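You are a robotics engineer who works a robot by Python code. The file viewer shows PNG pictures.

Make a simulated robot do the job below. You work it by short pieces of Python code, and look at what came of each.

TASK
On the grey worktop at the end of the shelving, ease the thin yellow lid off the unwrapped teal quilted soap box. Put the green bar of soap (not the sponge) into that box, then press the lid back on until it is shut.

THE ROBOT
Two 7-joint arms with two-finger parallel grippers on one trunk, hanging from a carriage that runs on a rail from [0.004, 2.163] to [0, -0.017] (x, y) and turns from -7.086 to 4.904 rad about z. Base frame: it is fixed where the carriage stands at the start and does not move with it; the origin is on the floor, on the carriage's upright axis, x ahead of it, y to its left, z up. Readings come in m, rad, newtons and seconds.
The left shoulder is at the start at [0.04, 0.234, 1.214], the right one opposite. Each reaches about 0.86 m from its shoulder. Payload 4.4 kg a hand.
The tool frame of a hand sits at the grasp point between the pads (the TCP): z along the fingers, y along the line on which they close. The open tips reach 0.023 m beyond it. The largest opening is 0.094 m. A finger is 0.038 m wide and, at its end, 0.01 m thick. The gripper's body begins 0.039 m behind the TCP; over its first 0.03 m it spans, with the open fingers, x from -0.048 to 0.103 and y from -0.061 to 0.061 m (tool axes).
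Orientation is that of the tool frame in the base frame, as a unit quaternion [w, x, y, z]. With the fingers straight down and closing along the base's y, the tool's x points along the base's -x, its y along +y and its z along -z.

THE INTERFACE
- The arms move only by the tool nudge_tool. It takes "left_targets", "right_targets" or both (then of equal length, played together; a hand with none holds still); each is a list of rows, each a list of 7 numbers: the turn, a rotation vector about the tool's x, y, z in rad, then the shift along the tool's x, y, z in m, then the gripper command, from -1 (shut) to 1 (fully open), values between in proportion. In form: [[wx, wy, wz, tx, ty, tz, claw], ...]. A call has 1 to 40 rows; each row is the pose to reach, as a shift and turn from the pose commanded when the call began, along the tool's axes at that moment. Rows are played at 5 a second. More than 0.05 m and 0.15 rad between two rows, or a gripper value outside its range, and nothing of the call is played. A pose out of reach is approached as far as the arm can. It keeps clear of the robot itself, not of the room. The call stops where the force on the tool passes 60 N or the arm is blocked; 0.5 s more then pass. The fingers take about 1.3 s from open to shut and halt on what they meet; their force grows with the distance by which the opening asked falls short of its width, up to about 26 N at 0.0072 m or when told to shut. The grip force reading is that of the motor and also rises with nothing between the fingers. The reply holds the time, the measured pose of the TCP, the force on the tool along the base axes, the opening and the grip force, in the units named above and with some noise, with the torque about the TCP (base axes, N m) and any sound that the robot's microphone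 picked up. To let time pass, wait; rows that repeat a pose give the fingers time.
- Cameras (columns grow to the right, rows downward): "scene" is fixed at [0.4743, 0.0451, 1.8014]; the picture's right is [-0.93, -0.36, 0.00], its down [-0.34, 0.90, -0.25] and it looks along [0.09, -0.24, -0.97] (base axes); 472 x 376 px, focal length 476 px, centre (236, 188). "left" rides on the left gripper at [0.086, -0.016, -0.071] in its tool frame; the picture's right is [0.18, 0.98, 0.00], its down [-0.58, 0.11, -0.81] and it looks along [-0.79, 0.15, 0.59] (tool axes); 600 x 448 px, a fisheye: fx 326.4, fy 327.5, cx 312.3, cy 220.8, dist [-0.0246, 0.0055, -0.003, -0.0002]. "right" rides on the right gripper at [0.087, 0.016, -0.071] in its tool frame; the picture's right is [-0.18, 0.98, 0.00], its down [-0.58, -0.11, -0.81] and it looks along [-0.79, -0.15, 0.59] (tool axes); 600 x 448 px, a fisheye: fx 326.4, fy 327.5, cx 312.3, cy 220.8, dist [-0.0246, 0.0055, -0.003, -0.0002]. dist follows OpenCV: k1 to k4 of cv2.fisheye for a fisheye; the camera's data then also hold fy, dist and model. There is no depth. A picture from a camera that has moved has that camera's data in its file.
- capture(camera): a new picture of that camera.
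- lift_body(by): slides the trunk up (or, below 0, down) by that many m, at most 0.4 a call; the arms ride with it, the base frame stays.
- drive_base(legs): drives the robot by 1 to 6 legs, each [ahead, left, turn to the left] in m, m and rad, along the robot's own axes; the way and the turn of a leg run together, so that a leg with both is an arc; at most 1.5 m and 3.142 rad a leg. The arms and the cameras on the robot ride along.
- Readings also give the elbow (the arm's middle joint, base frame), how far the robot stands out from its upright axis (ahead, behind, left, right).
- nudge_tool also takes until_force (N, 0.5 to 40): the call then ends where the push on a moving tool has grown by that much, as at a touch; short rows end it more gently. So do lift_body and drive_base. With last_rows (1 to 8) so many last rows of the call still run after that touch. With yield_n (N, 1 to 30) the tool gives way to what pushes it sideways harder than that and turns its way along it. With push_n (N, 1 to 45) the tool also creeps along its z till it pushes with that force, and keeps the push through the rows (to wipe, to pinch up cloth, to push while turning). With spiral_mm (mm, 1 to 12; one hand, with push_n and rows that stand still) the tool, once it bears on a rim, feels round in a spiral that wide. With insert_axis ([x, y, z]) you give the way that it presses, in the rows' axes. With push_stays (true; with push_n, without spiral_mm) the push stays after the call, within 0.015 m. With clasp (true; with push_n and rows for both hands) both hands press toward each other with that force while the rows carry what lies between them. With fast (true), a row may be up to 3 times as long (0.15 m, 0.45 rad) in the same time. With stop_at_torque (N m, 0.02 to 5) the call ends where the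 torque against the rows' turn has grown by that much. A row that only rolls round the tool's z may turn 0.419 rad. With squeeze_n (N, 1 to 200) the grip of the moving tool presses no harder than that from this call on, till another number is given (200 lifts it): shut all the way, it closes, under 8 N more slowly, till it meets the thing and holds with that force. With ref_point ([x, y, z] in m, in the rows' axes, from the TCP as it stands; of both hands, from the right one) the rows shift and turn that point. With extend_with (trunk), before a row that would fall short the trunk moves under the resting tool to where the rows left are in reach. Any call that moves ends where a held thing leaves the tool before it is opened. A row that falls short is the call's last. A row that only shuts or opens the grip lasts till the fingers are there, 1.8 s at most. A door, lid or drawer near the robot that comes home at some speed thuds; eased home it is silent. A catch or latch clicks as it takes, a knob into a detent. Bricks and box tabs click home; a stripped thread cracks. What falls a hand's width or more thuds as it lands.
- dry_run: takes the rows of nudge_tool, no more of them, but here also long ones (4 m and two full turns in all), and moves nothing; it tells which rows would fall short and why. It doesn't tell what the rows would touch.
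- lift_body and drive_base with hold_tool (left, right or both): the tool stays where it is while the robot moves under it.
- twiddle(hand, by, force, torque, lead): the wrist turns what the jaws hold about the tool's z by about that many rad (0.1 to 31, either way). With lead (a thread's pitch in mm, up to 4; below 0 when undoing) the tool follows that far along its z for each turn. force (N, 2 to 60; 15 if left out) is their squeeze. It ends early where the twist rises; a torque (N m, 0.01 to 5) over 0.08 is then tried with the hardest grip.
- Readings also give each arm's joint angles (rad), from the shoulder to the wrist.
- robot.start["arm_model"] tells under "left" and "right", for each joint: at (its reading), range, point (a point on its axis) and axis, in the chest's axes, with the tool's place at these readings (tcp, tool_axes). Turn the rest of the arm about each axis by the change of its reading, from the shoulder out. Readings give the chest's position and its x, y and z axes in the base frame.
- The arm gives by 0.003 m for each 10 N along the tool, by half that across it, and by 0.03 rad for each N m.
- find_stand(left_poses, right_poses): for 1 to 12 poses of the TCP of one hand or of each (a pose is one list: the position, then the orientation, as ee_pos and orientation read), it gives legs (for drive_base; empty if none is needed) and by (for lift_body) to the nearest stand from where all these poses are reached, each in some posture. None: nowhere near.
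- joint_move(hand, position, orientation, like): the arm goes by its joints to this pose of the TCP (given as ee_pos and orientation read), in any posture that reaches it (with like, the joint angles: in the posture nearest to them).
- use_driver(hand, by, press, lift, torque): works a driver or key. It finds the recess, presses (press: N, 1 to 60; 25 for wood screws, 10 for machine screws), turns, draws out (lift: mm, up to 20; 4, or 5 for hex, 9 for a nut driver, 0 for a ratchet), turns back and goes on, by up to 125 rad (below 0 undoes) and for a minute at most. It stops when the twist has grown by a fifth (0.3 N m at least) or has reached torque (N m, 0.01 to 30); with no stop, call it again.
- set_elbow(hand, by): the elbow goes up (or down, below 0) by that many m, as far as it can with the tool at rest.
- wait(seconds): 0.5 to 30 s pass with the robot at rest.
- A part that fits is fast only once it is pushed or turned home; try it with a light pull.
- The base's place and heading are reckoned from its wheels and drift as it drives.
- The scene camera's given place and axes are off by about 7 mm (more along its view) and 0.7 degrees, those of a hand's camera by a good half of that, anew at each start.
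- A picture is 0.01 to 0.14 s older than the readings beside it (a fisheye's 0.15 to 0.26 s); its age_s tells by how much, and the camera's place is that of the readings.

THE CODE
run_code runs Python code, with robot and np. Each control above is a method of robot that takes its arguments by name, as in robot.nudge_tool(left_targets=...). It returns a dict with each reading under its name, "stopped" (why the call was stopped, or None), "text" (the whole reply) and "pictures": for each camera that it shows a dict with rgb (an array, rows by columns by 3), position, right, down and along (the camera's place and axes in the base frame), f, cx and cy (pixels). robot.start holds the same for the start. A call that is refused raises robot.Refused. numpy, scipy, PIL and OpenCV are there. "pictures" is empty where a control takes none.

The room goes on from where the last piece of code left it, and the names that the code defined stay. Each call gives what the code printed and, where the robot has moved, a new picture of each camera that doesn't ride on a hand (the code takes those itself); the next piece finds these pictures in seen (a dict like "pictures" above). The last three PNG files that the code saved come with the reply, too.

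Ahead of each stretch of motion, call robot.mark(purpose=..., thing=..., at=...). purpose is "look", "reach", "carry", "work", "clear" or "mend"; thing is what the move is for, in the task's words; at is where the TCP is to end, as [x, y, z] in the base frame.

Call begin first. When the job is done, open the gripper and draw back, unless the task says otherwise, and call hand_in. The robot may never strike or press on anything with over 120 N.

Request:
begin()

```text
The code runs in /workdir/runs/start0.
time_s: 0.0
left_ee_pos: [0.5979, 0.1206, 1.1348]
left_orientation: [0.0, 0.001, 1.0, 0.0]
left_force: [0.2, 0.0, 0.3]
left_torque: [0.02, -0.01, 0.0]
left_gripper_width: 0.0942
left_grip_force: 0.1
left_joint angles: [1.393, 0.361, -1.023, 1.403, 1.302, -2.011, 0.934]
left_elbow: [0.3971, 0.3451, 1.1657]
right_ee_pos: [0.3634, -0.263, 1.1977]
right_orientation: [0.001, 0.0, 1.0, 0.0]
right_force: [0.0, 0.3, 0.3]
right_torque: [-0.01, 0.01, -0.03]
right_gripper_width: 0.0938
right_grip_force: 0.0
right_joint angles: [1.487, 1.007, -0.958, 2.265, -1.237, 2.011, -1.822]
right_elbow: [0.2626, -0.5344, 1.2135]
trunk travel left (down, up): [-0.351, 0.419]
robot x, y, heading: [-0.0012, -0.0009, -0.001]
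stands out: [0.653, 0.094, 0.425, 0.614]
chest position: [0.0009, 0.0001, 1.2142]
chest axes: [[1.0, 0.0, 0.0], [0.0, 1.0, 0.0], [0.0, 0.0, 1.0]]
at 0 s; pictures: scene
```

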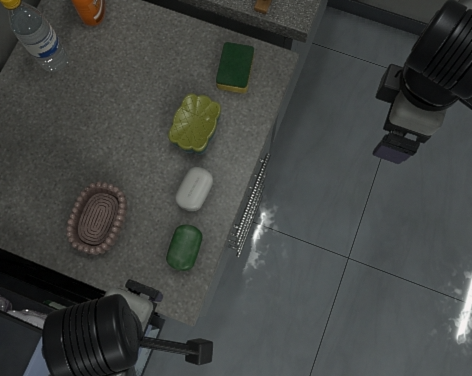

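```python
from PIL import Image
import cv2, json
def save(p,name,s=2):
    im=Image.fromarray(p['rgb']); im=im.resize((int(im.width*s),int(im.height*s)),Image.LANCZOS); im.save(name)
P={}
for c in ['scene','left','right']:
    r=robot.capture(camera=c); P[c]=r['pictures'][c]; save(P[c],c+'.png')
    print(c,{k:v for k,v in P[c].items() if k!='rgb'})
print({k:v for k,v in robot.start.items() if k not in('pictures','text')})
```

```text
scene {'position': array([0.4743, 0.0451, 1.8014]), 'right': array([-0.9344, -0.3562,  0.    ]), 'down': array([-0.3444,  0.9035, -0.2549]), 'along': array([ 0.0908, -0.2382, -0.967 ]), 'f': 475.8, 'cx': 236.0, 'cy': 188.0, 'age_s': 0.016}
left {'position': array([0.5122, 0.1042, 1.2057]), 'right': array([-1.835e-01,  9.830e-01,  3.000e-04]), 'down': array([0.5811, 0.1083, 0.8066]), 'along': array([ 0.7929,  0.1481, -0.5912]), 'f': 326.4, 'cx': 312.3, 'cy': 220.8, 'fy': 327.5, 'dist': array([-0.0246,  0.0055, -0.003 , -0.0002]), 'model': 'fisheye', 'age_s': 0.211}
right {'position': array([ 0.2765, -0.2483,  1.2698]), 'right': array([1.836e-01, 9.830e-01, 1.000e-04]), 'down': array([ 0.5813, -0.1086,  0.8064]), 'along': array([ 0.7927, -0.148 , -0.5914]), 'f': 326.4, 'cx': 312.3, 'cy': 220.8, 'fy': 327.5, 'dist': array([-0.0246,  0.0055, -0.003 , -0.0002]), 'model': 'fisheye', 'age_s': 0.167}
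{'stopped': None, 'time_s': 0.0, 'left_ee_pos': [0.5979, 0.1206, 1.1348], 'left_orientation': [0.0, 0.001, 1.0, 0.0], 'left_force': [0.2, 0.0, 0.3], 'left_torque': [0.02, -0.01, 0.0], 'left_gripper_width': 0.0942, 'left_grip_force': 0.1, 'left_joint angles': [1.393, 0.361, -1.023, 1.403, 1.302, -2.011, 0.934], 'left_elbow': [0.3971, 0.3451, 1.1657], 'right_ee_pos': [0.3634, -0.263, 1.1977], 'right_orientation': [0.001, 0.0, 1.0, 0.0], 'right_force': [0.0, 0.3, 0.3], 'right_torque': [-0.01, 0.01, -0.03], 'right_gripper_width': 0.0938, 'right_grip_force': 0.0, 'right_joint angles': [1.487, 1.007, -0.958, 2.265, -1.237, 2.011, -1.822], 'right_elbow': [0.2626, -0.5344, 1.2135], 'trunk travel left (down, up)': [-0.351, 0.419], 'robot x, y, heading': [-0.0012, -0.0009, -0.001], 'stands out': [0.653, 0.094, 0.425, 0.614], 'chest position': [0.0009, 0.0001, 1.2142], 'chest axes': [[1.0, 0.0, 0.0], [0.0, 1.0, 0.0], [0.0, 0.0, 1.0]], 'arm_model': {'left': {'at': [1.39295, 0.36181, -1.02276, 1.40255, 1.30236, -2.0101, 0.93393], 'range': [[-1.15192, 2.96706], [-0.40143, 2.56563], [-2.56563, 2.56563], [0.03491, 2.51327], [-2.86234, 2.86234], [-2.00713, 2.00713], [-3.00197, 3.00197]], 'point': [[0.04, 0.1614, 0.0], [0.04, 0.2343, 0.0], [0.1434, 0.2741, -0.0186], [0.3969, 0.342, -0.0476], [0.4793, 0.2813, -0.0108], [0.5984, 0.1202, 0.0833], [0.5984, 0.1202, 0.0283]], 'axis': [[0.0, -1.0, 0.0], [0.1769, 0.0, 0.9842], [-0.9205, -0.354, 0.1654], [0.0306, -0.4873, -0.8727], [-0.5382, 0.7277, -0.4252], [-0.804, -0.5946, 0.0], [0.0001, -0.0001, 1.0]], 'slides': [False, False, False, False, False, False, False], 'tcp': [0.5984, 0.1202, -0.0787], 'tool_axes': [[-1.0, 0.0001, 0.0001], [0.0001, 1.0, 0.0001], [-0.0001, 0.0001, -1.0]]}, 'right': {'at': [1.48754, 1.00775, -0.95749, 2.26544, -1.23761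, 2.00992, -1.82282], 'range': [[-1.15192, 2.96706], [-0.40143, 2.56563], [-2.56563, 2.56563], [0.03491, 2.51327], [-2.86234, 2.86234], [-2.00713, 2.00713], [-3.00197, 3.00197]], 'point': [[0.04, -0.1614, 0.0], [0.04, -0.2344, 0.0], [0.0998, -0.3294, -0.005], [0.2623, -0.5374, -0.0005], [0.3133, -0.4576, 0.053], [0.3633, -0.2636, 0.1471], [0.3633, -0.2636, 0.0921]], 'axis': [[0.0, -1.0, 0.0], [-0.0832, 0.0, -0.9965], [0.5319, -0.8456, -0.0444], [-0.417, -0.3072, 0.8554], [0.2257, 0.8767, 0.4249], [-0.9684, 0.2494, -0.0002], [0.0001, -0.0004, -1.0]], 'slides': [False, False, False, False, False, False, False], 'tcp': [0.3633, -0.2637, -0.0149], 'tool_axes': [[-1.0, 0.0, -0.0001], [0.0, 1.0, -0.0004], [0.0001, -0.0004, -1.0]]}}}
at 0 s; pictures: scene.png, left.png, right.png
```

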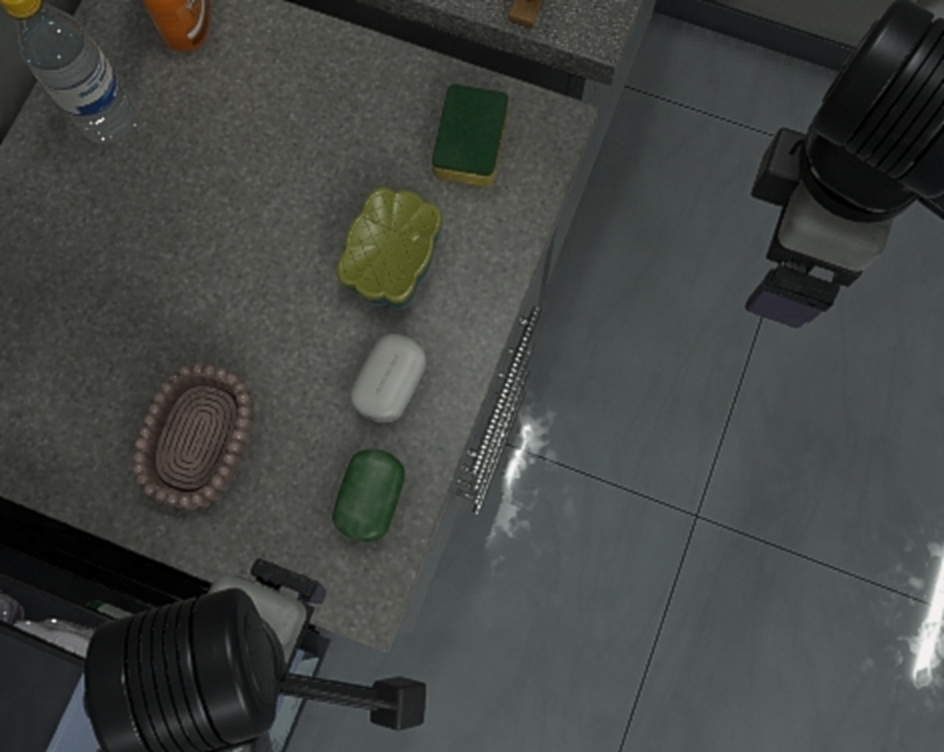

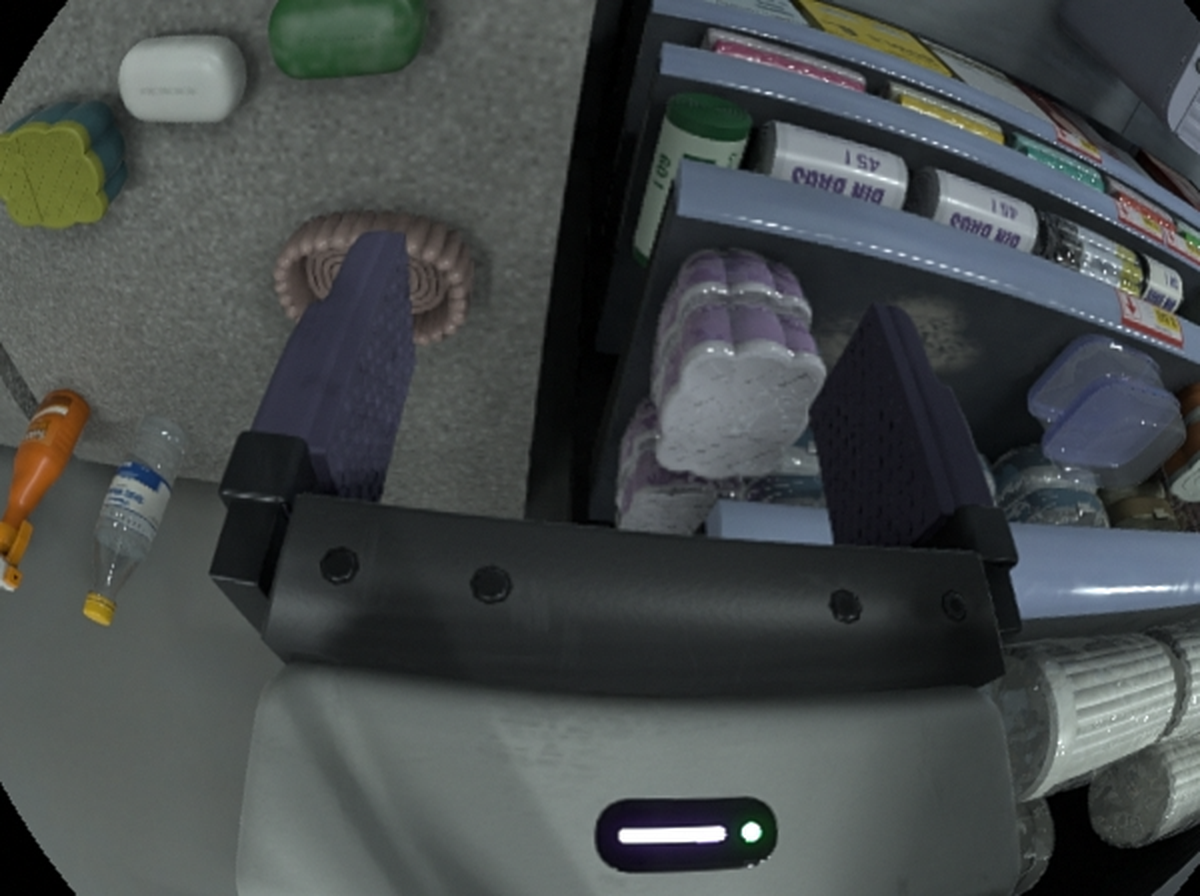

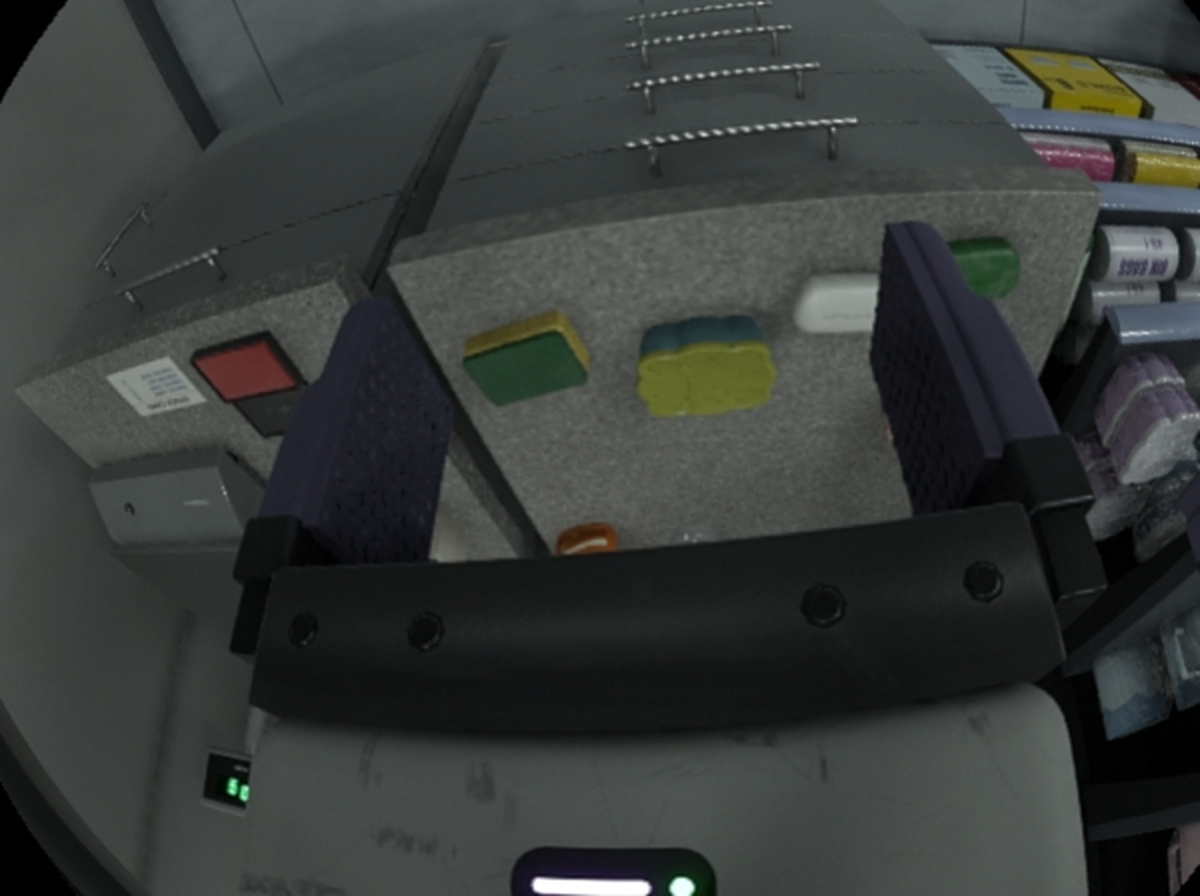

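```python
def ray(p,u,v):
    if p.get('model')=='fisheye':
        K=np.array([[p['f'],0,p['cx']],[0,p['fy'],p['cy']],[0,0,1.]])
        xd=(u-p['cx'])/p['f']; yd=(v-p['cy'])/p['fy']; rd=np.hypot(xd,yd); th=rd; k=p['dist']
        for i in range(20):
            th=rd/(1+k[0]*th**2+k[1]*th**4+k[2]*th**6+k[3]*th**8)
        d=np.array([np.sin(th)*xd/max(rd,1e-9),np.sin(th)*yd/max(rd,1e-9),np.cos(th)])
    else:
        d=np.array([(u-p['cx'])/p['f'],(v-p['cy'])/p['f'],1.])
    w=d[0]*np.array(p['right'])+d[1]*np.array(p['down'])+d[2]*np.array(p['along'])
    return np.array(p['position']),w/np.linalg.norm(w)
def proj(p,X):
    X=np.array(X,float)-p['position']; x,y,z=X@p['right'],X@p['down'],X@p['along']
    if p.get('model')=='fisheye':
        r=np.hypot(x,y); th=np.arctan2(r,z); k=p['dist']; rd=th*(1+k[0]*th**2+k[1]*th**4+k[2]*th**6+k[3]*th**8)
        return np.stack([p['cx']+p['f']*rd*x/r,p['cy']+p['fy']*rd*y/r],-1)
    return np.stack([p['cx']+p['f']*x/z,p['cy']+p['f']*y/z],-1)
def tri(*rs):
    A=np.zeros((3,3));b=np.zeros(3)
    for o,d in rs:
        M=np.eye(3)-np.outer(d,d);A+=M;b+=M@o
    X=np.linalg.solve(A,b)
    return X,[np.linalg.norm(np.cross(X-o,d)) for o,d in rs]
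def onz(p,u,v,z):
    o,d=ray(p,u,v); return o+d*(z-o[2])/d[2]
def crop(p,box,name,s=8,gain=1.0,grid=True):
    from PIL import ImageDraw
    x0,y0,x1,y1=box
    a=np.clip(p['rgb'][y0:y1,x0:x1].astype(float)*gain,0,255).astype(np.uint8)
    im=Image.fromarray(a).resize(((x1-x0)*s,(y1-y0)*s),Image.BICUBIC)
    d=ImageDraw.Draw(im)
    if grid:
        for x in range((x0//10+1)*10,x1,10):
            d.line([((x-x0+.5)*s,0),((x-x0+.5)*s,8)],fill='red'); d.text(((x-x0+.5)*s,8),str(x),fill='red')
        for y in range((y0//10+1)*10,y1,10):
            d.line([(0,(y-y0+.5)*s),(8,(y-y0+.5)*s)],fill='red'); d.text((8,(y-y0+.5)*s),str(y),fill='red')
    im.save(name); return im
np.set_printoptions(precision=4,suppress=True)
crop(P['scene'],(150,80,260,170),'a.png',9,1.5)
crop(P['right'],(300,140,410,220),'b.png',9,1.4)
crop(P['left'],(0,0,220,130),'c.png',5,1.4)
```

```text
at 0 s; pictures: a.png, b.png, c.png
```

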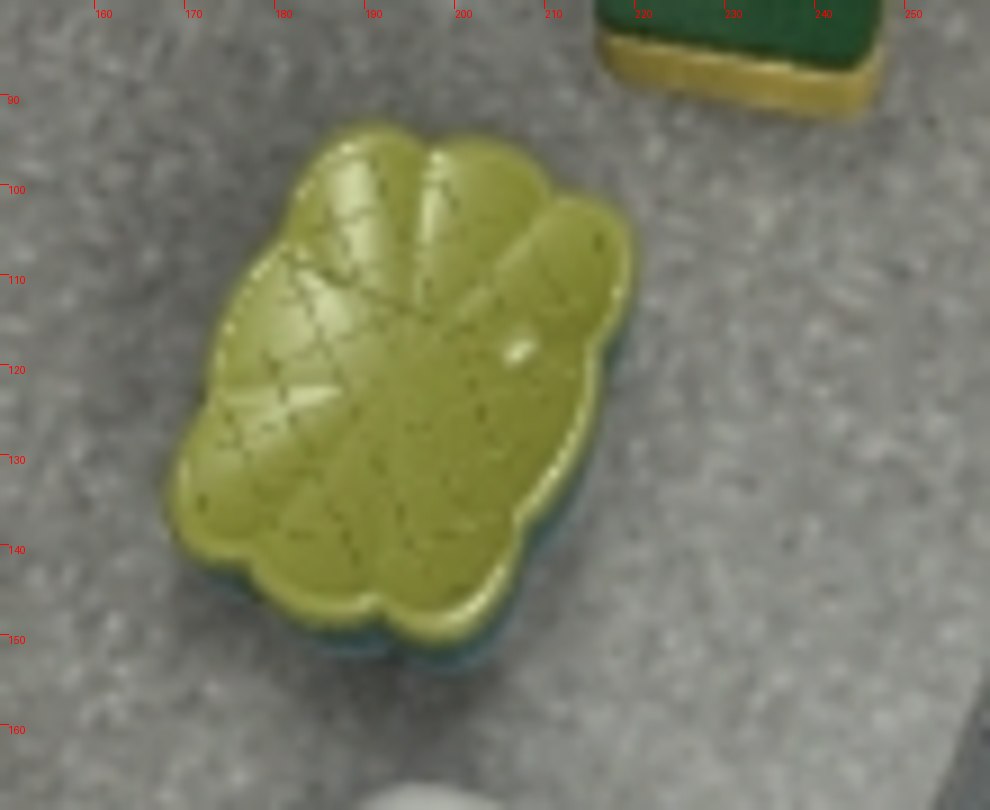

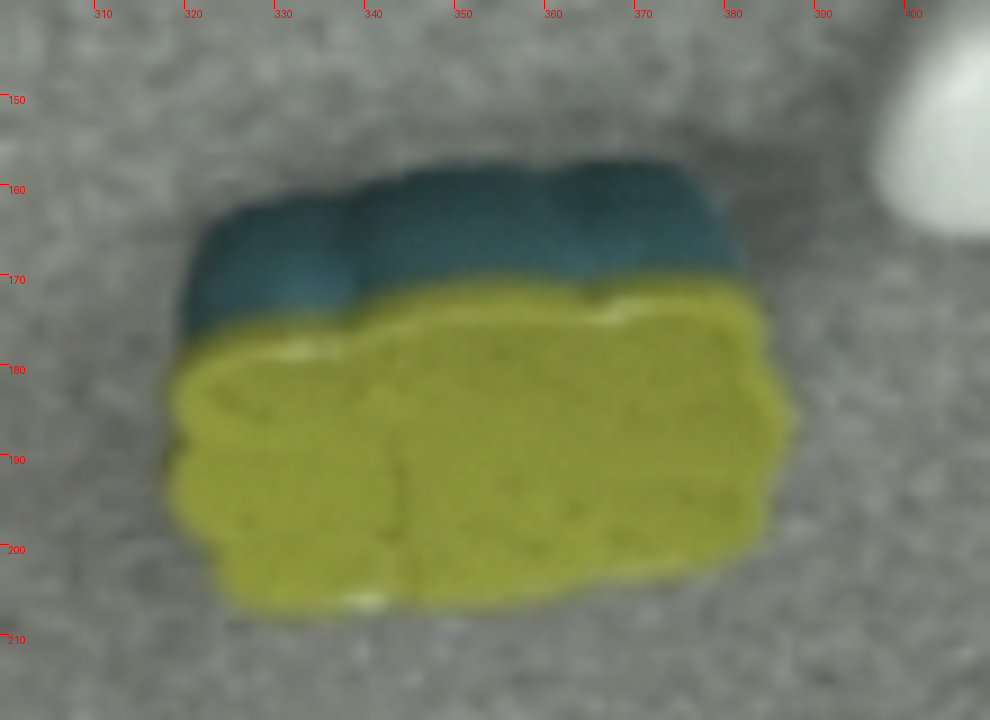

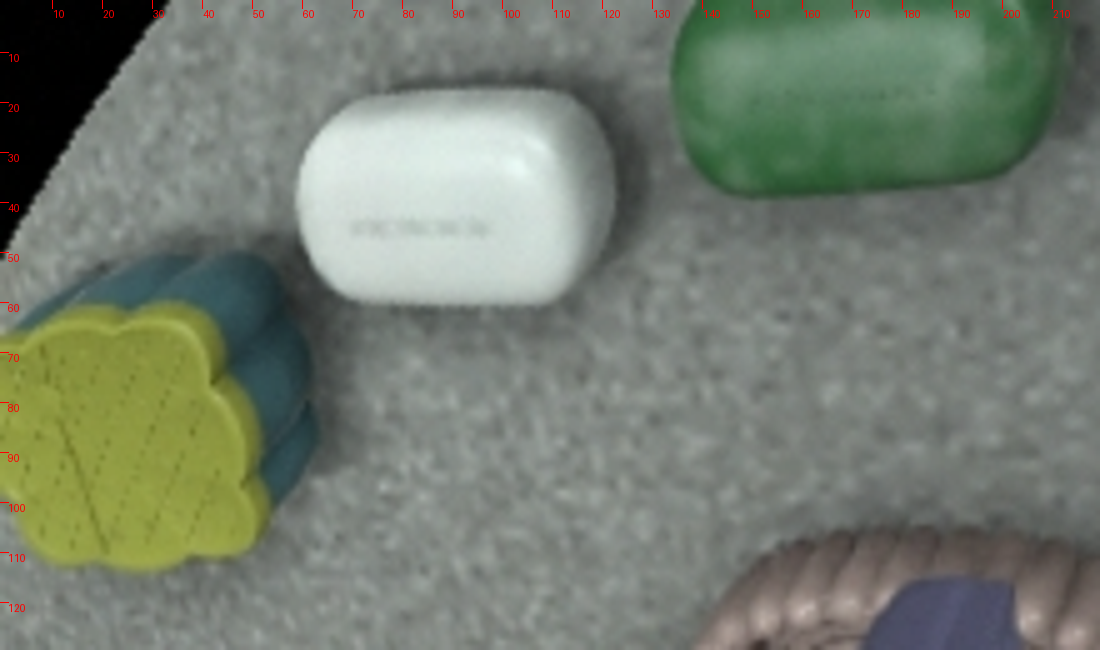

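```python
S,L,R=P['scene'],P['left'],P['right']
print('near notch -y',tri(ray(S,216,117),ray(R,339,176.5)))
print('near notch +y',tri(ray(S,207,138),ray(R,365,173.5),ray(L,24,63.5)))
print('end notch',tri(ray(S,191,146.5),ray(L,43,75.5)))
print('end notch2',tri(ray(S,177,142),ray(L,49.5,96)))
print('top corner -y',tri(ray(S,298,54),ray(R,194,133)))
print('top corner +y',tri(ray(S,194,326),ray(R,549,96)))
print('white',tri(ray(S,194,186),ray(L,84,45)))
crop(S,(150,155,230,285),'a.png',7,1.5)
crop(R,(380,80,560,200),'b.png',6,1.4)
```

```text
near notch -y (array([ 0.6416, -0.2826,  0.9252]), [np.float64(0.009842587716101065), np.float64(0.009842587716100937)])
near notch +y (array([ 0.6545, -0.2395,  0.9054]), [np.float64(0.012838350496049592), np.float64(0.006262870141258916), np.float64(0.00793242400628917)])
end notch (array([ 0.6852, -0.2274,  0.8822]), [np.float64(0.007951497245830254), np.float64(0.007951497245830273)])
end notch2 (array([ 0.7157, -0.2235,  0.8866]), [np.float64(0.009553384671270922), np.float64(0.009553384671270601)])
top corner -y (array([ 0.542 , -0.4983,  0.8787]), [np.float64(0.010506579303048984), np.float64(0.010506579303048904)])
top corner +y (array([0.5411, 0.0933, 0.8739]), [np.float64(0.0017999868540439239), np.float64(0.0017999868540439046)])
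white (array([ 0.6517, -0.1542,  0.8687]), [np.float64(0.009556555901255748), np.float64(0.009556555901255604)])
at 0 s; pictures: a.png, b.png
```

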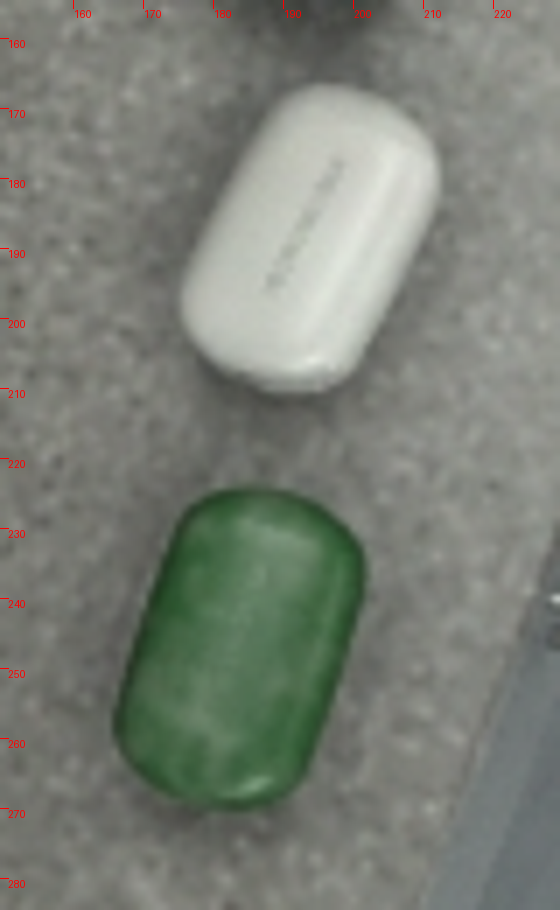

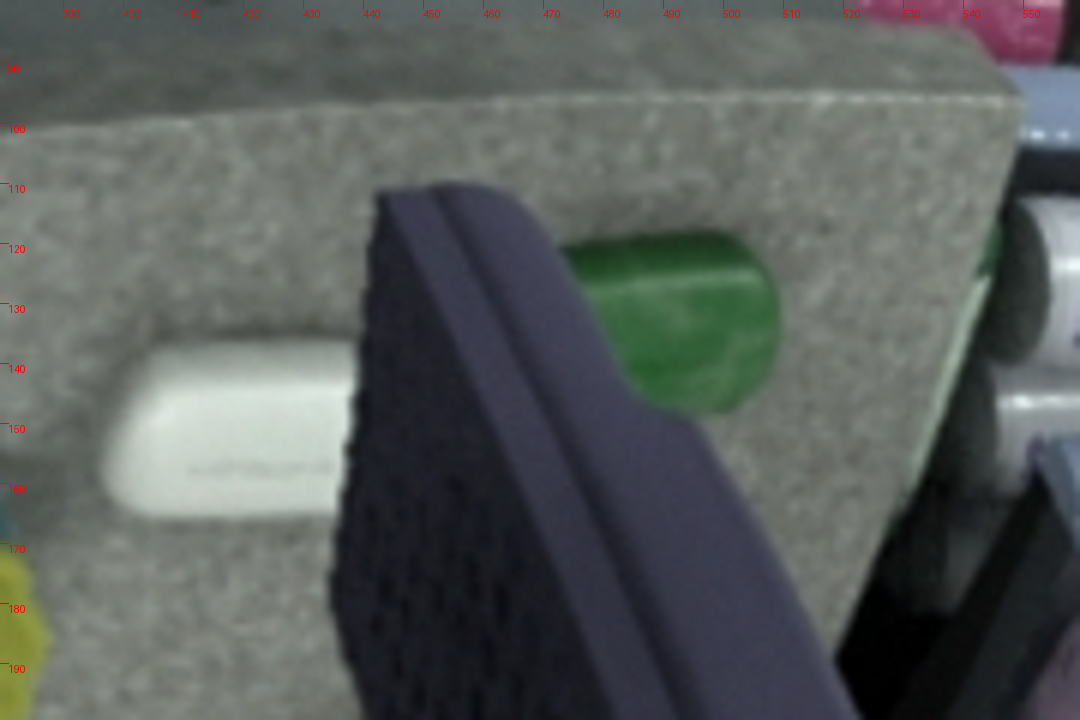

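```python
def avgcap(c,n=6):
    ps=[robot.capture(camera=c)['pictures'][c] for i in range(n)]
    p=dict(ps[-1]); p['rgb']=np.mean([q['rgb'].astype(float) for q in ps],0).round().astype(np.uint8)
    for k in ['position','right','down','along']: p[k]=np.mean([q[k] for q in ps],0)
    return p
S=avgcap('scene');L=avgcap('left');R=avgcap('right')
S0,L0,R0=S,L,R
crop(S,(360,0,472,180),'a.png',6,2.2)
crop(S,(30,265,230,376),'b.png',6,2.2)
crop(R,(100,90,570,330),'c.png',3,2.5)
```

```text
at 0 s; pictures: a.png, b.png, c.png
```

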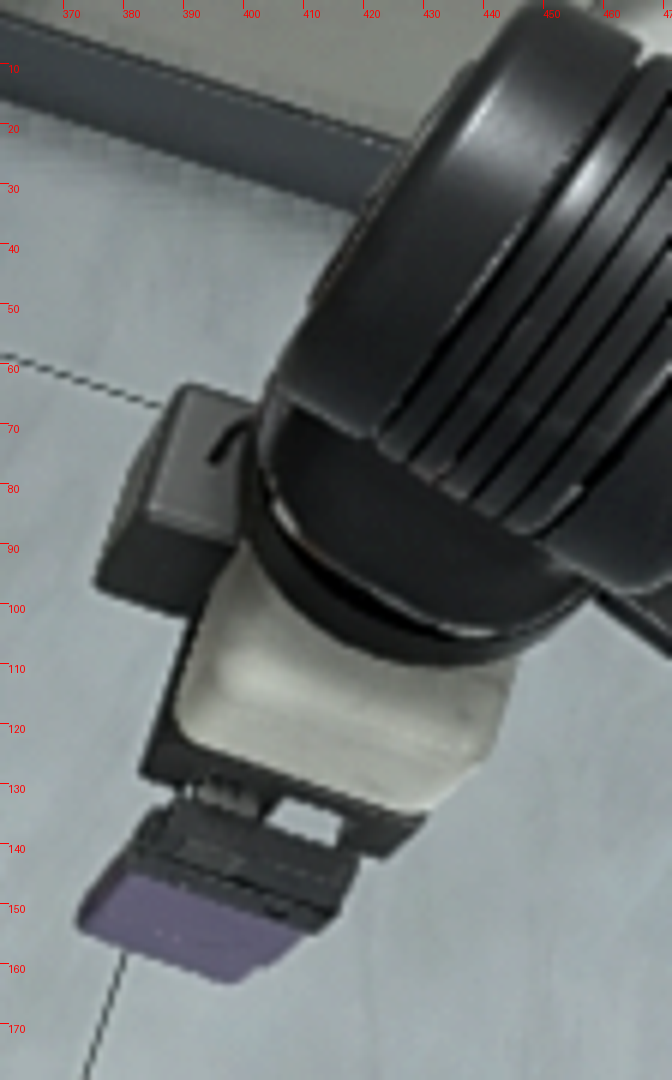

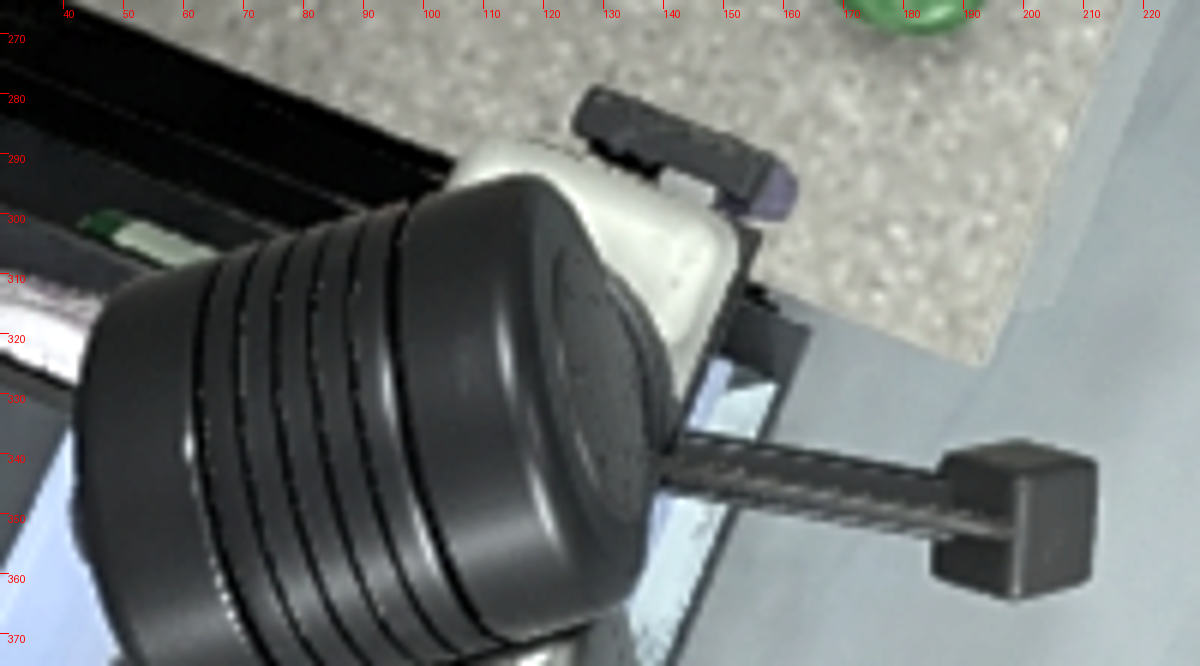

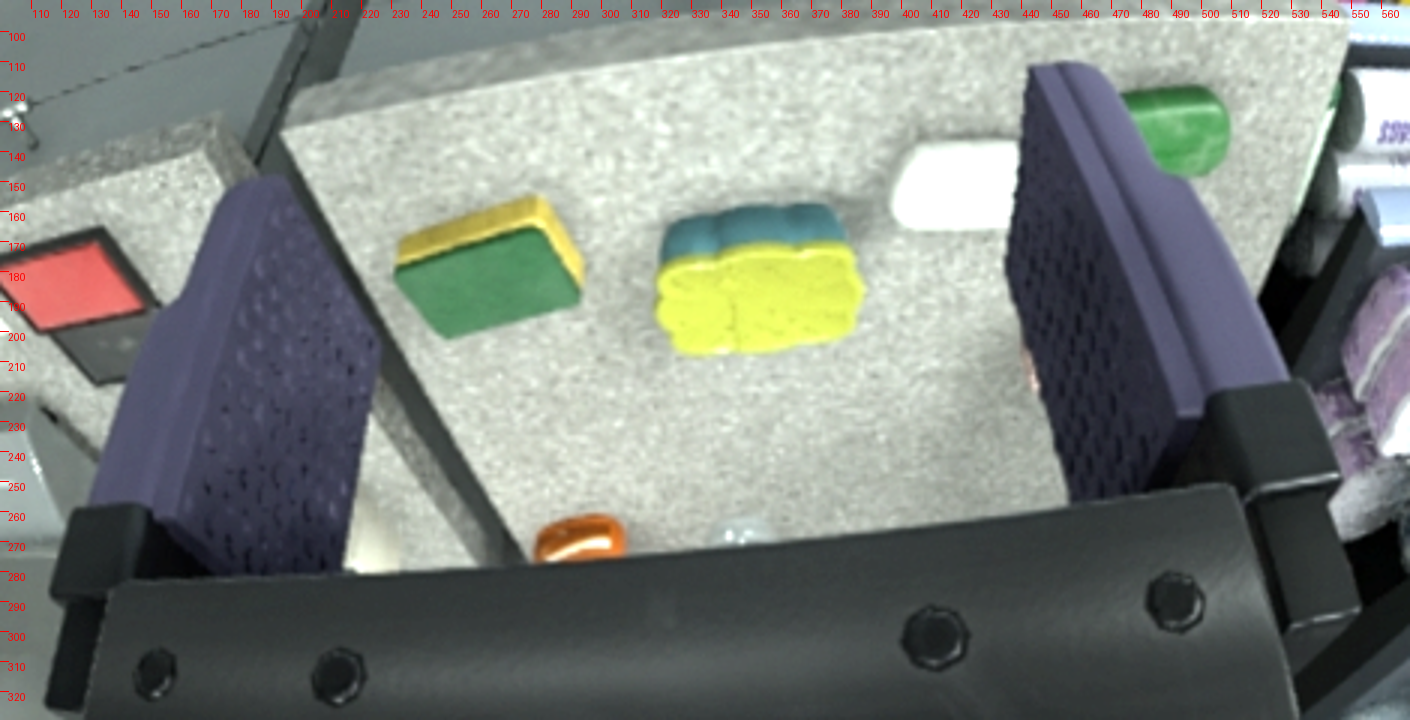

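```python
from scipy.spatial.transform import Rotation as Rot
from scipy.optimize import least_squares
def q2R(q): return Rot.from_quat([q[1],q[2],q[3],q[0]]).as_matrix()
def R2q(M):
    q=Rot.from_matrix(M).as_quat(); return [q[3],q[0],q[1],q[2]]
st=robot.start
for h,p in (('right',R),('left',L)):
    T=np.array(st[h+'_ee_pos']);M=q2R(st[h+'_orientation'])
    for x in (.019,-.019):
        for y in (.047,-.047):
            print(h,x,y,proj(p,T+M@[x,y,.023]), proj(S,T+M@[x,y*57/47,.023]))
T=np.array(st['right_ee_pos']);M=q2R(st['right_orientation'])
for (u,v,y) in [(443,112,.047),(435,180,.047),(492,228,.047),(456,257,.047),(193,149,-.047),(226,206,-.047),(213,280,-.047),(158,263,-.047)]:
    o,d=ray(R,u,v);o=M.T@(o-T);d=M.T@d;print(u,v,o+d*(y-o[1])/d[1])
crop(L,(90,100,530,300),'a.png',3,2.5)
crop(L,(0,0,320,320),'b.png',4,1.5)
crop(S,(0,0,320,340),'c.png',4,1.6)
```

```text
right 0.019 0.047 [436.0115 106.4586] [389.3273 171.7115]
right 0.019 -0.047 [189.8644 142.986 ] [411.577  100.4221]
right -0.019 0.047 [429.2055 178.2288] [362.8433 162.3099]
right -0.019 -0.047 [224.6633 202.938 ] [386.0336  91.7451]
left 0.019 0.047 [440.3998 143.6537] [128.9604 379.4647]
left 0.019 -0.047 [191.9228 105.5801] [162.1885 298.8523]
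left -0.019 0.047 [404.3853 203.6598] [103.4916 368.7842]
left -0.019 -0.047 [198.0969 178.3668] [137.5723 289.0148]
443 112 [0.0221 0.047  0.0151]
435 180 [-0.0118  0.047   0.0153]
492 228 [ 0.0219  0.047  -0.0319]
456 257 [-0.0131  0.047  -0.02  ]
193 149 [ 0.0158 -0.047   0.0228]
226 206 [-0.0208 -0.047   0.0226]
213 280 [-0.0213 -0.047  -0.0159]
158 263 [ 0.0153 -0.047  -0.0283]
at 0 s; pictures: a.png, b.png, c.png
```

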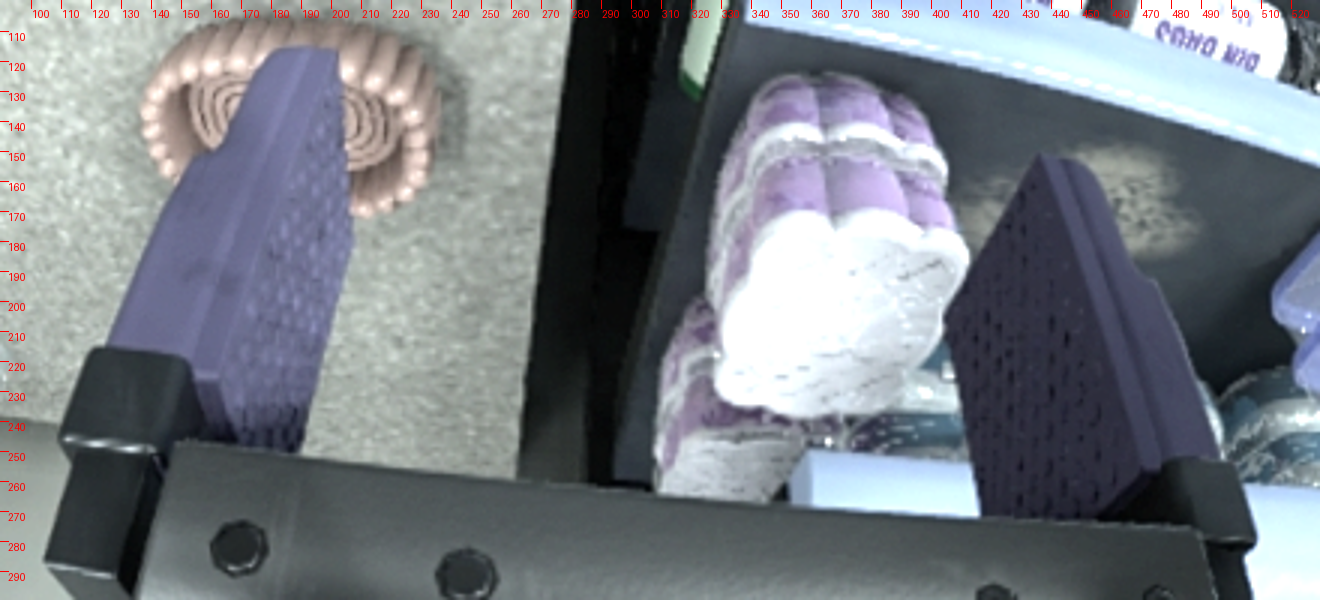

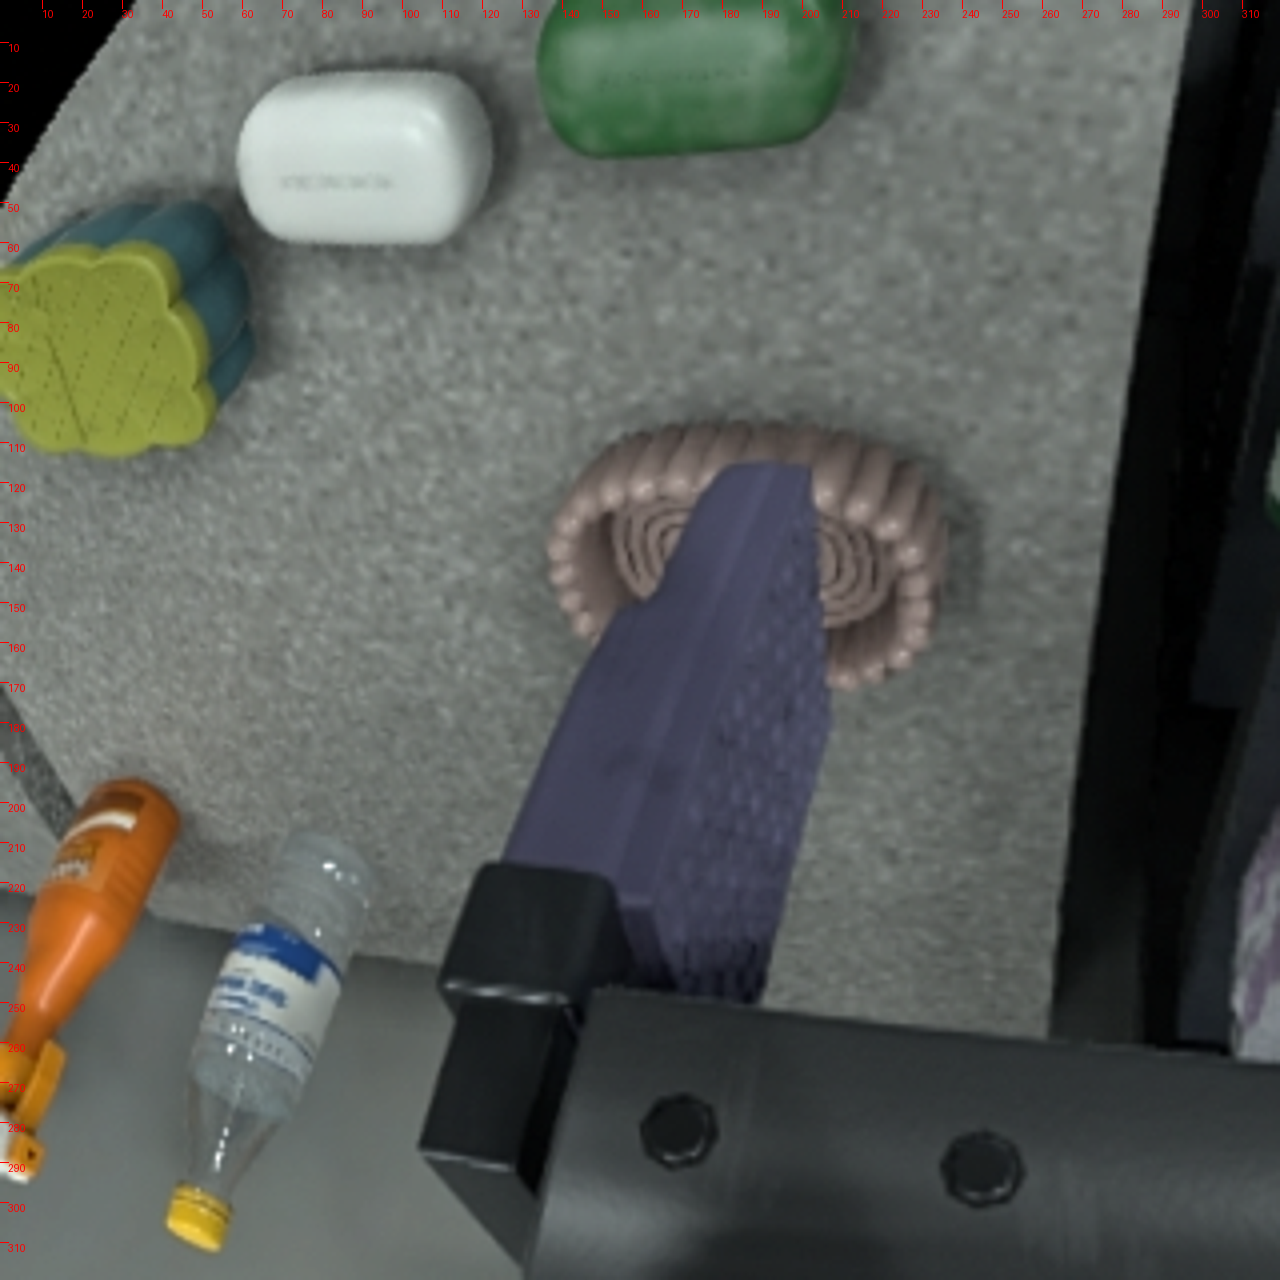

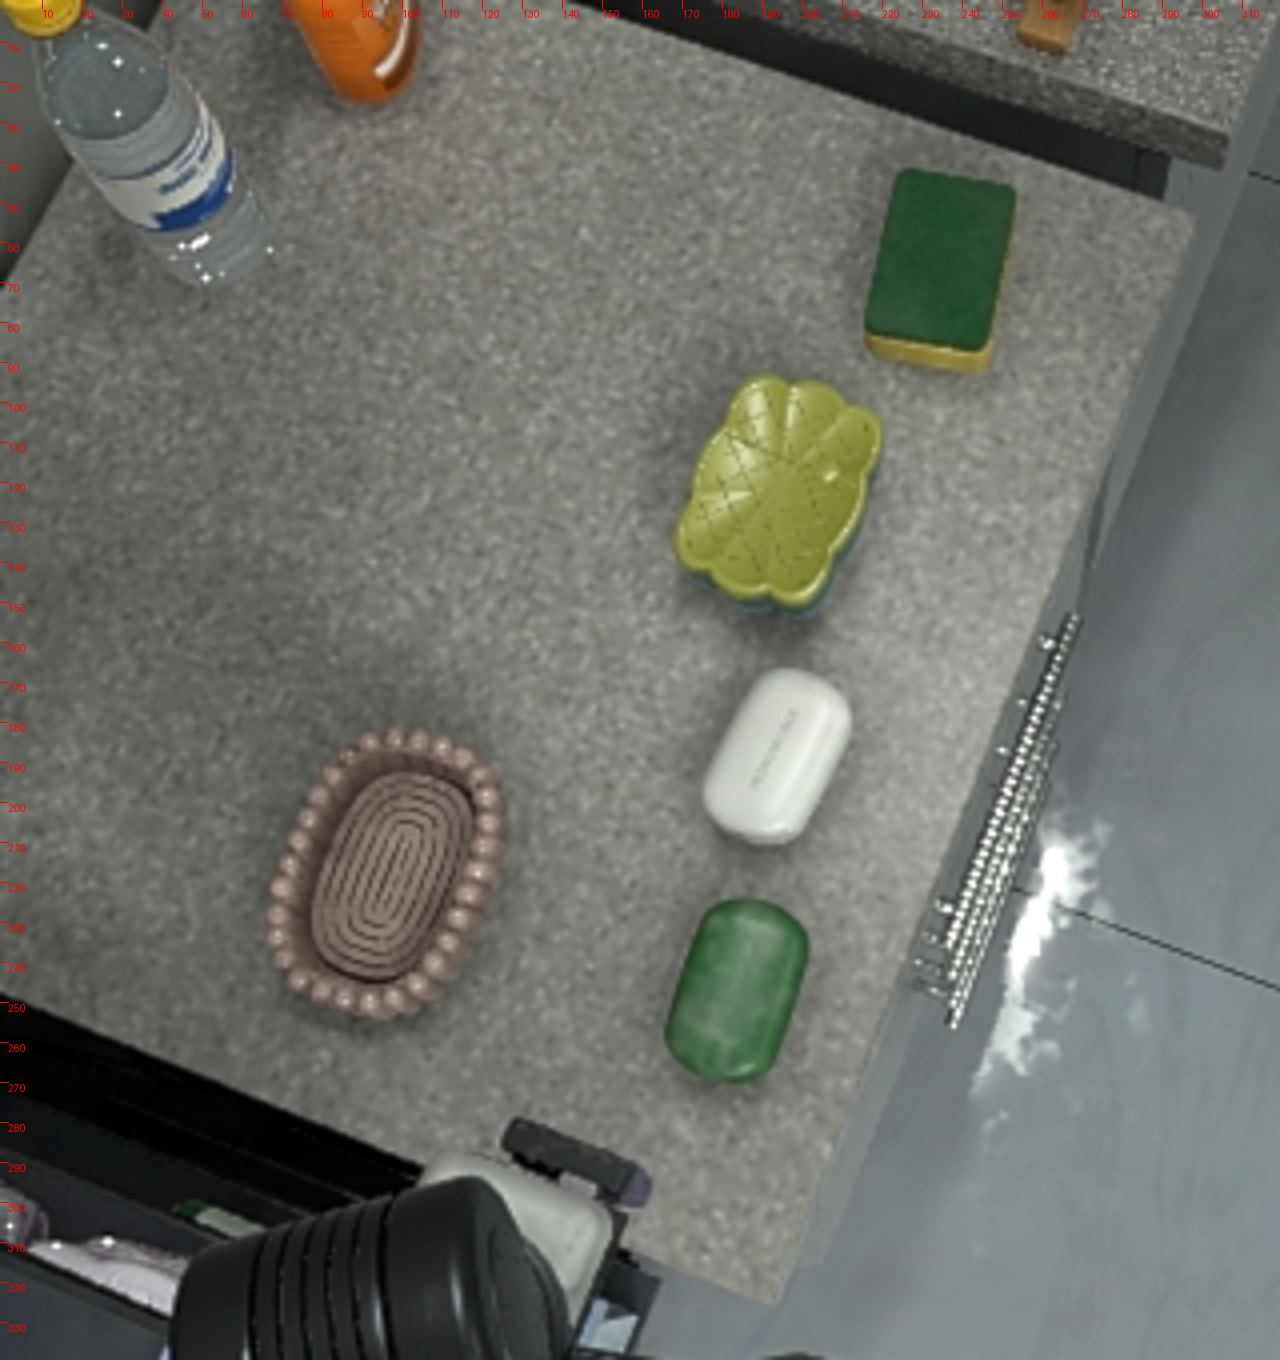

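```python
def corr(p,c):
    B=np.stack([p['right'],p['down'],p['along']],1)
    U,_,Vt=np.linalg.svd(B);B=U@Vt
    q=dict(p); q['position']=p['position']+B@c[:3]; B2=B@Rot.from_rotvec(c[3:6]).as_matrix()
    q['right'],q['down'],q['along']=B2.T; return q
TP={h:(np.array(st[h+'_ee_pos']),q2R(st[h+'_orientation'])) for h in('left','right')}
views={'S0':('scene',S0),'L0':('left',L0),'R0':('right',R0)}
obs={
'n1':{'S0':(215.8,117.5),'R0':(339,177)},
'n2':{'S0':(207,137.5),'R0':(365,174),'L0':(24,64)},
'e1':{'S0':(191.3,146.8),'L0':(42.5,75.5)},
'e2':{'S0':(177,142),'L0':(49,96)},
'f1':{'S0':(181,105.5),'R0':(344,207)},
'c1':{'S0':(298,53),'R0':(193,133)},
'c2':{'S0':(193.3,325.5),'R0':(549.5,96)},
'w1':{'S0':(198,177),'R0':(411,157.5),'L0':(69.5,45)},
'w2':{'S0':(188,196),'L0':(97.5,45)},
's1':{'S0':(253,45.5),'R0':(231,179)},
's2':{'S0':(245,86.5),'R0':(280,164.5)},
's3':{'S0':(215,81.5),'R0':(294,189.5)},
's4':{'S0':(224,41),'R0':(248,202.5)},
'k':{'S0':(306,32),'R0':(168,139)},
'cap':{'S0':(9,-1),'L0':(49.5,304)},
}
# gripper features: name -> (sign y, pixel)
gobs={'R0':[('t1',1,443,112),('t2',1,435,180),('t1',-1,193,149),('t2',-1,226,206),('a',-1,152,314.3),('b',-1,212,315),('b',1,411,302),('a',1,491,290),('p',1,492,228),('p',-1,158,263)],
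      'L0':[('t1',-1,201.5,116),('t2',-1,207,181),('t1',1,436,151),('t2',1,404.5,206),('a',-1,169,282),('b',-1,244.5,292),('b',1,422.5,303),('a',1,477,302),('p',-1,162,226),('p',1,470,258)]}
gn=['t1','t2','a','b','p']; g0=np.array([[.0185,.047,.022],[-.0185,.047,.022],[.028,.035,-.045],[.028,.02,-.048],[.0185,.047,-.03]])
gs=np.array([[.001,.0003,.001],[.001,.0003,.001],[.02,.02,.02],[.02,.02,.02],[.001,.0003,.01]])
cn=['scene','left','right']
def BA(extra=None):
    names=list(obs)
    X0=np.array([tri(*[ray(views[v][1],*uv) for v,uv in obs[n].items()])[0] for n in names])
    def res(x):
        C=dict(zip(cn,x[:18].reshape(3,6)));G=x[18:33].reshape(5,3);X=x[33:].reshape(-1,3)
        V={v:corr(p,C[c]) for v,(c,p) in views.items()}
        r=[]
        for n,Xi in zip(names,X):
            for v,uv in obs[n].items(): r+=list((proj(V[v],Xi)-uv)/0.8)
        for v,l in gobs.items():
            T,M=TP[views[v][0]]
            for n,s,u,w in l: r+=list((proj(V[v],T+M@(G[gn.index(n)]*[1,s,1]))-(u,w))/1.2)
        r+=list(((G-g0)/gs).ravel())
        r+=list(C['scene']/[.005,.005,.008,.008,.008,.008])
        for h in('left','right'): r+=list(C[h]/[.003,.003,.004,.005,.005,.005])
        if extra: r+=extra(dict(zip(names,X)))
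        return np.array(r)
    s=least_squares(res,np.r_[np.zeros(18),g0.ravel(),X0.ravel()],x_scale=0.01,loss='soft_l1',f_scale=2)
    x=s.x
    return dict(zip(cn,x[:18].reshape(3,6))),x[18:33].reshape(5,3),dict(zip(names,x[33:].reshape(-1,3))),s
C,G,X,s=BA()
print(C);print(G);[print(k,v) for k,v in X.items()];print(s.fun.round(1))
```

```text
{'scene': array([-0.0037,  0.0029,  0.0245, -0.0085, -0.0082, -0.0003]), 'left': array([-0.001 , -0.    , -0.0079,  0.0009, -0.0026,  0.0009]), 'right': array([-0.0018, -0.0015,  0.0011, -0.003 , -0.001 ,  0.0028])}
[[ 0.0182  0.047   0.0219]
 [-0.018   0.047   0.0219]
 [ 0.0252  0.0389 -0.0471]
 [ 0.0251  0.0214 -0.0471]
 [ 0.018   0.047  -0.028 ]]
n1 [ 0.6519 -0.278   0.91  ]
n2 [ 0.6527 -0.2355  0.9087]
e1 [ 0.674  -0.2069  0.908 ]
e2 [ 0.7045 -0.2049  0.91  ]
f1 [ 0.725  -0.2776  0.9129]
c1 [ 0.5526 -0.5018  0.856 ]
c2 [0.5498 0.1007 0.8636]
w1 [ 0.6414 -0.1586  0.8956]
w2 [ 0.6455 -0.1165  0.8961]
s1 [ 0.6433 -0.4628  0.8878]
s2 [ 0.6253 -0.3689  0.8907]
s3 [ 0.6865 -0.359   0.892 ]
s4 [ 0.7023 -0.4498  0.8941]
k [ 0.5532 -0.5551  0.8542]
cap [ 1.0285 -0.2935  1.0746]
[-0.   0.7 -0.4  0.3  0.4 -0.2  0.2 -0.2  0.2  0.3  0.4 -0.   0.2  0.2
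 -0.6  0.1 -0.3 -0.3  0.  -0.2  0.2 -0.1  0.3 -0.7  0.6 -0.3 -0.5 -0.7
  0.7 -0.6  0.5 -0.2 -0.1  0.6  0.4 -0.2  0.1 -0.   0.   0.  -0.3  1.
 -0.8  0.4 -0.1  0.7 -0.5  0.3  0.1 -0.4  0.3 -0.2  0.  -0.1  0.1 -0.
 -0.1  0.3 -0.2  0.1 -0.3  0.2 -0.4 -0.2 -0.2  0.   0.   0.4 -0.  -0.4
  0.5 -0.1 -0.3 -0.2  0.3  0.1  0.3  0.  -0.2 -0.3 -0.2  0.6 -0.3 -0.3
  0.1  0.  -0.8  0.2  0.3  0.3 -0.4 -0.6 -0.   0.1  0.3  0.   0.2 -0.2
 -0.2  0.5 -0.2  0.2  0.2 -0.8 -0.3  0.  -0.1  0.5  0.1 -0.1 -0.1  0.2
 -0.1 -0.1  0.1  0.  -0.5 -0.1  0.2 -0.7  0.6  3.1 -1.1 -1.  -0.  -0.3
 -0.  -2.   0.2 -0.5  0.2 -0.6 -0.5  0.3 -0.6 -0.2  0.6]
at 0 s; pictures: none, as the robot has not moved
```

```python
from PIL import ImageDraw
def ortho(p,z,x0,x1,y0,y1,name=None,res=0.0002,gain=1.5,step=0.01):
    xs=np.arange(x1,x0,-res);ys=np.arange(y1,y0,-res)
    XX,YY=np.meshgrid(xs,ys,indexing='ij')
    uv=proj(p,np.stack([XX,YY,np.full_like(XX,z)],-1)).astype(np.float32)
    a=cv2.remap(p['rgb'],uv[...,0],uv[...,1],cv2.INTER_CUBIC)
    im=Image.fromarray(np.clip(a*gain,0,255).astype(np.uint8));d=ImageDraw.Draw(im,'RGBA')
    for x in np.arange(np.ceil(x0/step)*step,x1,step):
        d.line([(0,(x1-x)/res),(im.width,(x1-x)/res)],fill=(255,0,0,70));d.text((0,(x1-x)/res),'%.3f'%x,fill='red')
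    for y in np.arange(np.ceil(y0/step)*step,y1,step):
        d.line([((y1-y)/res,0),((y1-y)/res,im.height)],fill=(255,0,0,70));d.text(((y1-y)/res,0),'%.3f'%y,fill='red')
    if name: im.save(name)
    return im
Sc=corr(S0,C['scene']);Rc=corr(R0,C['right']);Lc=corr(L0,C['left'])
ortho(Sc,0.909,0.62,0.76,-0.34,-0.17,'a.png')
ortho(Sc,0.885,0.56,0.70,-0.20,0.05,'b.png')
for uv in [(352,157.3),(352,170.3),(352,174.3)]:
    o,d=ray(Rc,*uv);print([o+d*(x-o[0])/d[0] for x in (0.646,0.65,.655)])
```

```text
[array([ 0.646 , -0.253 ,  0.8742]), array([ 0.65  , -0.253 ,  0.8699]), array([ 0.655 , -0.2531,  0.8646])]
[array([ 0.646 , -0.2555,  0.904 ]), array([ 0.65  , -0.2556,  0.9001]), array([ 0.655 , -0.2557,  0.8952])]
[array([ 0.646 , -0.2563,  0.9127]), array([ 0.65  , -0.2563,  0.9089]), array([ 0.655 , -0.2564,  0.9041])]
at 0 s; pictures: a.png, b.png
```

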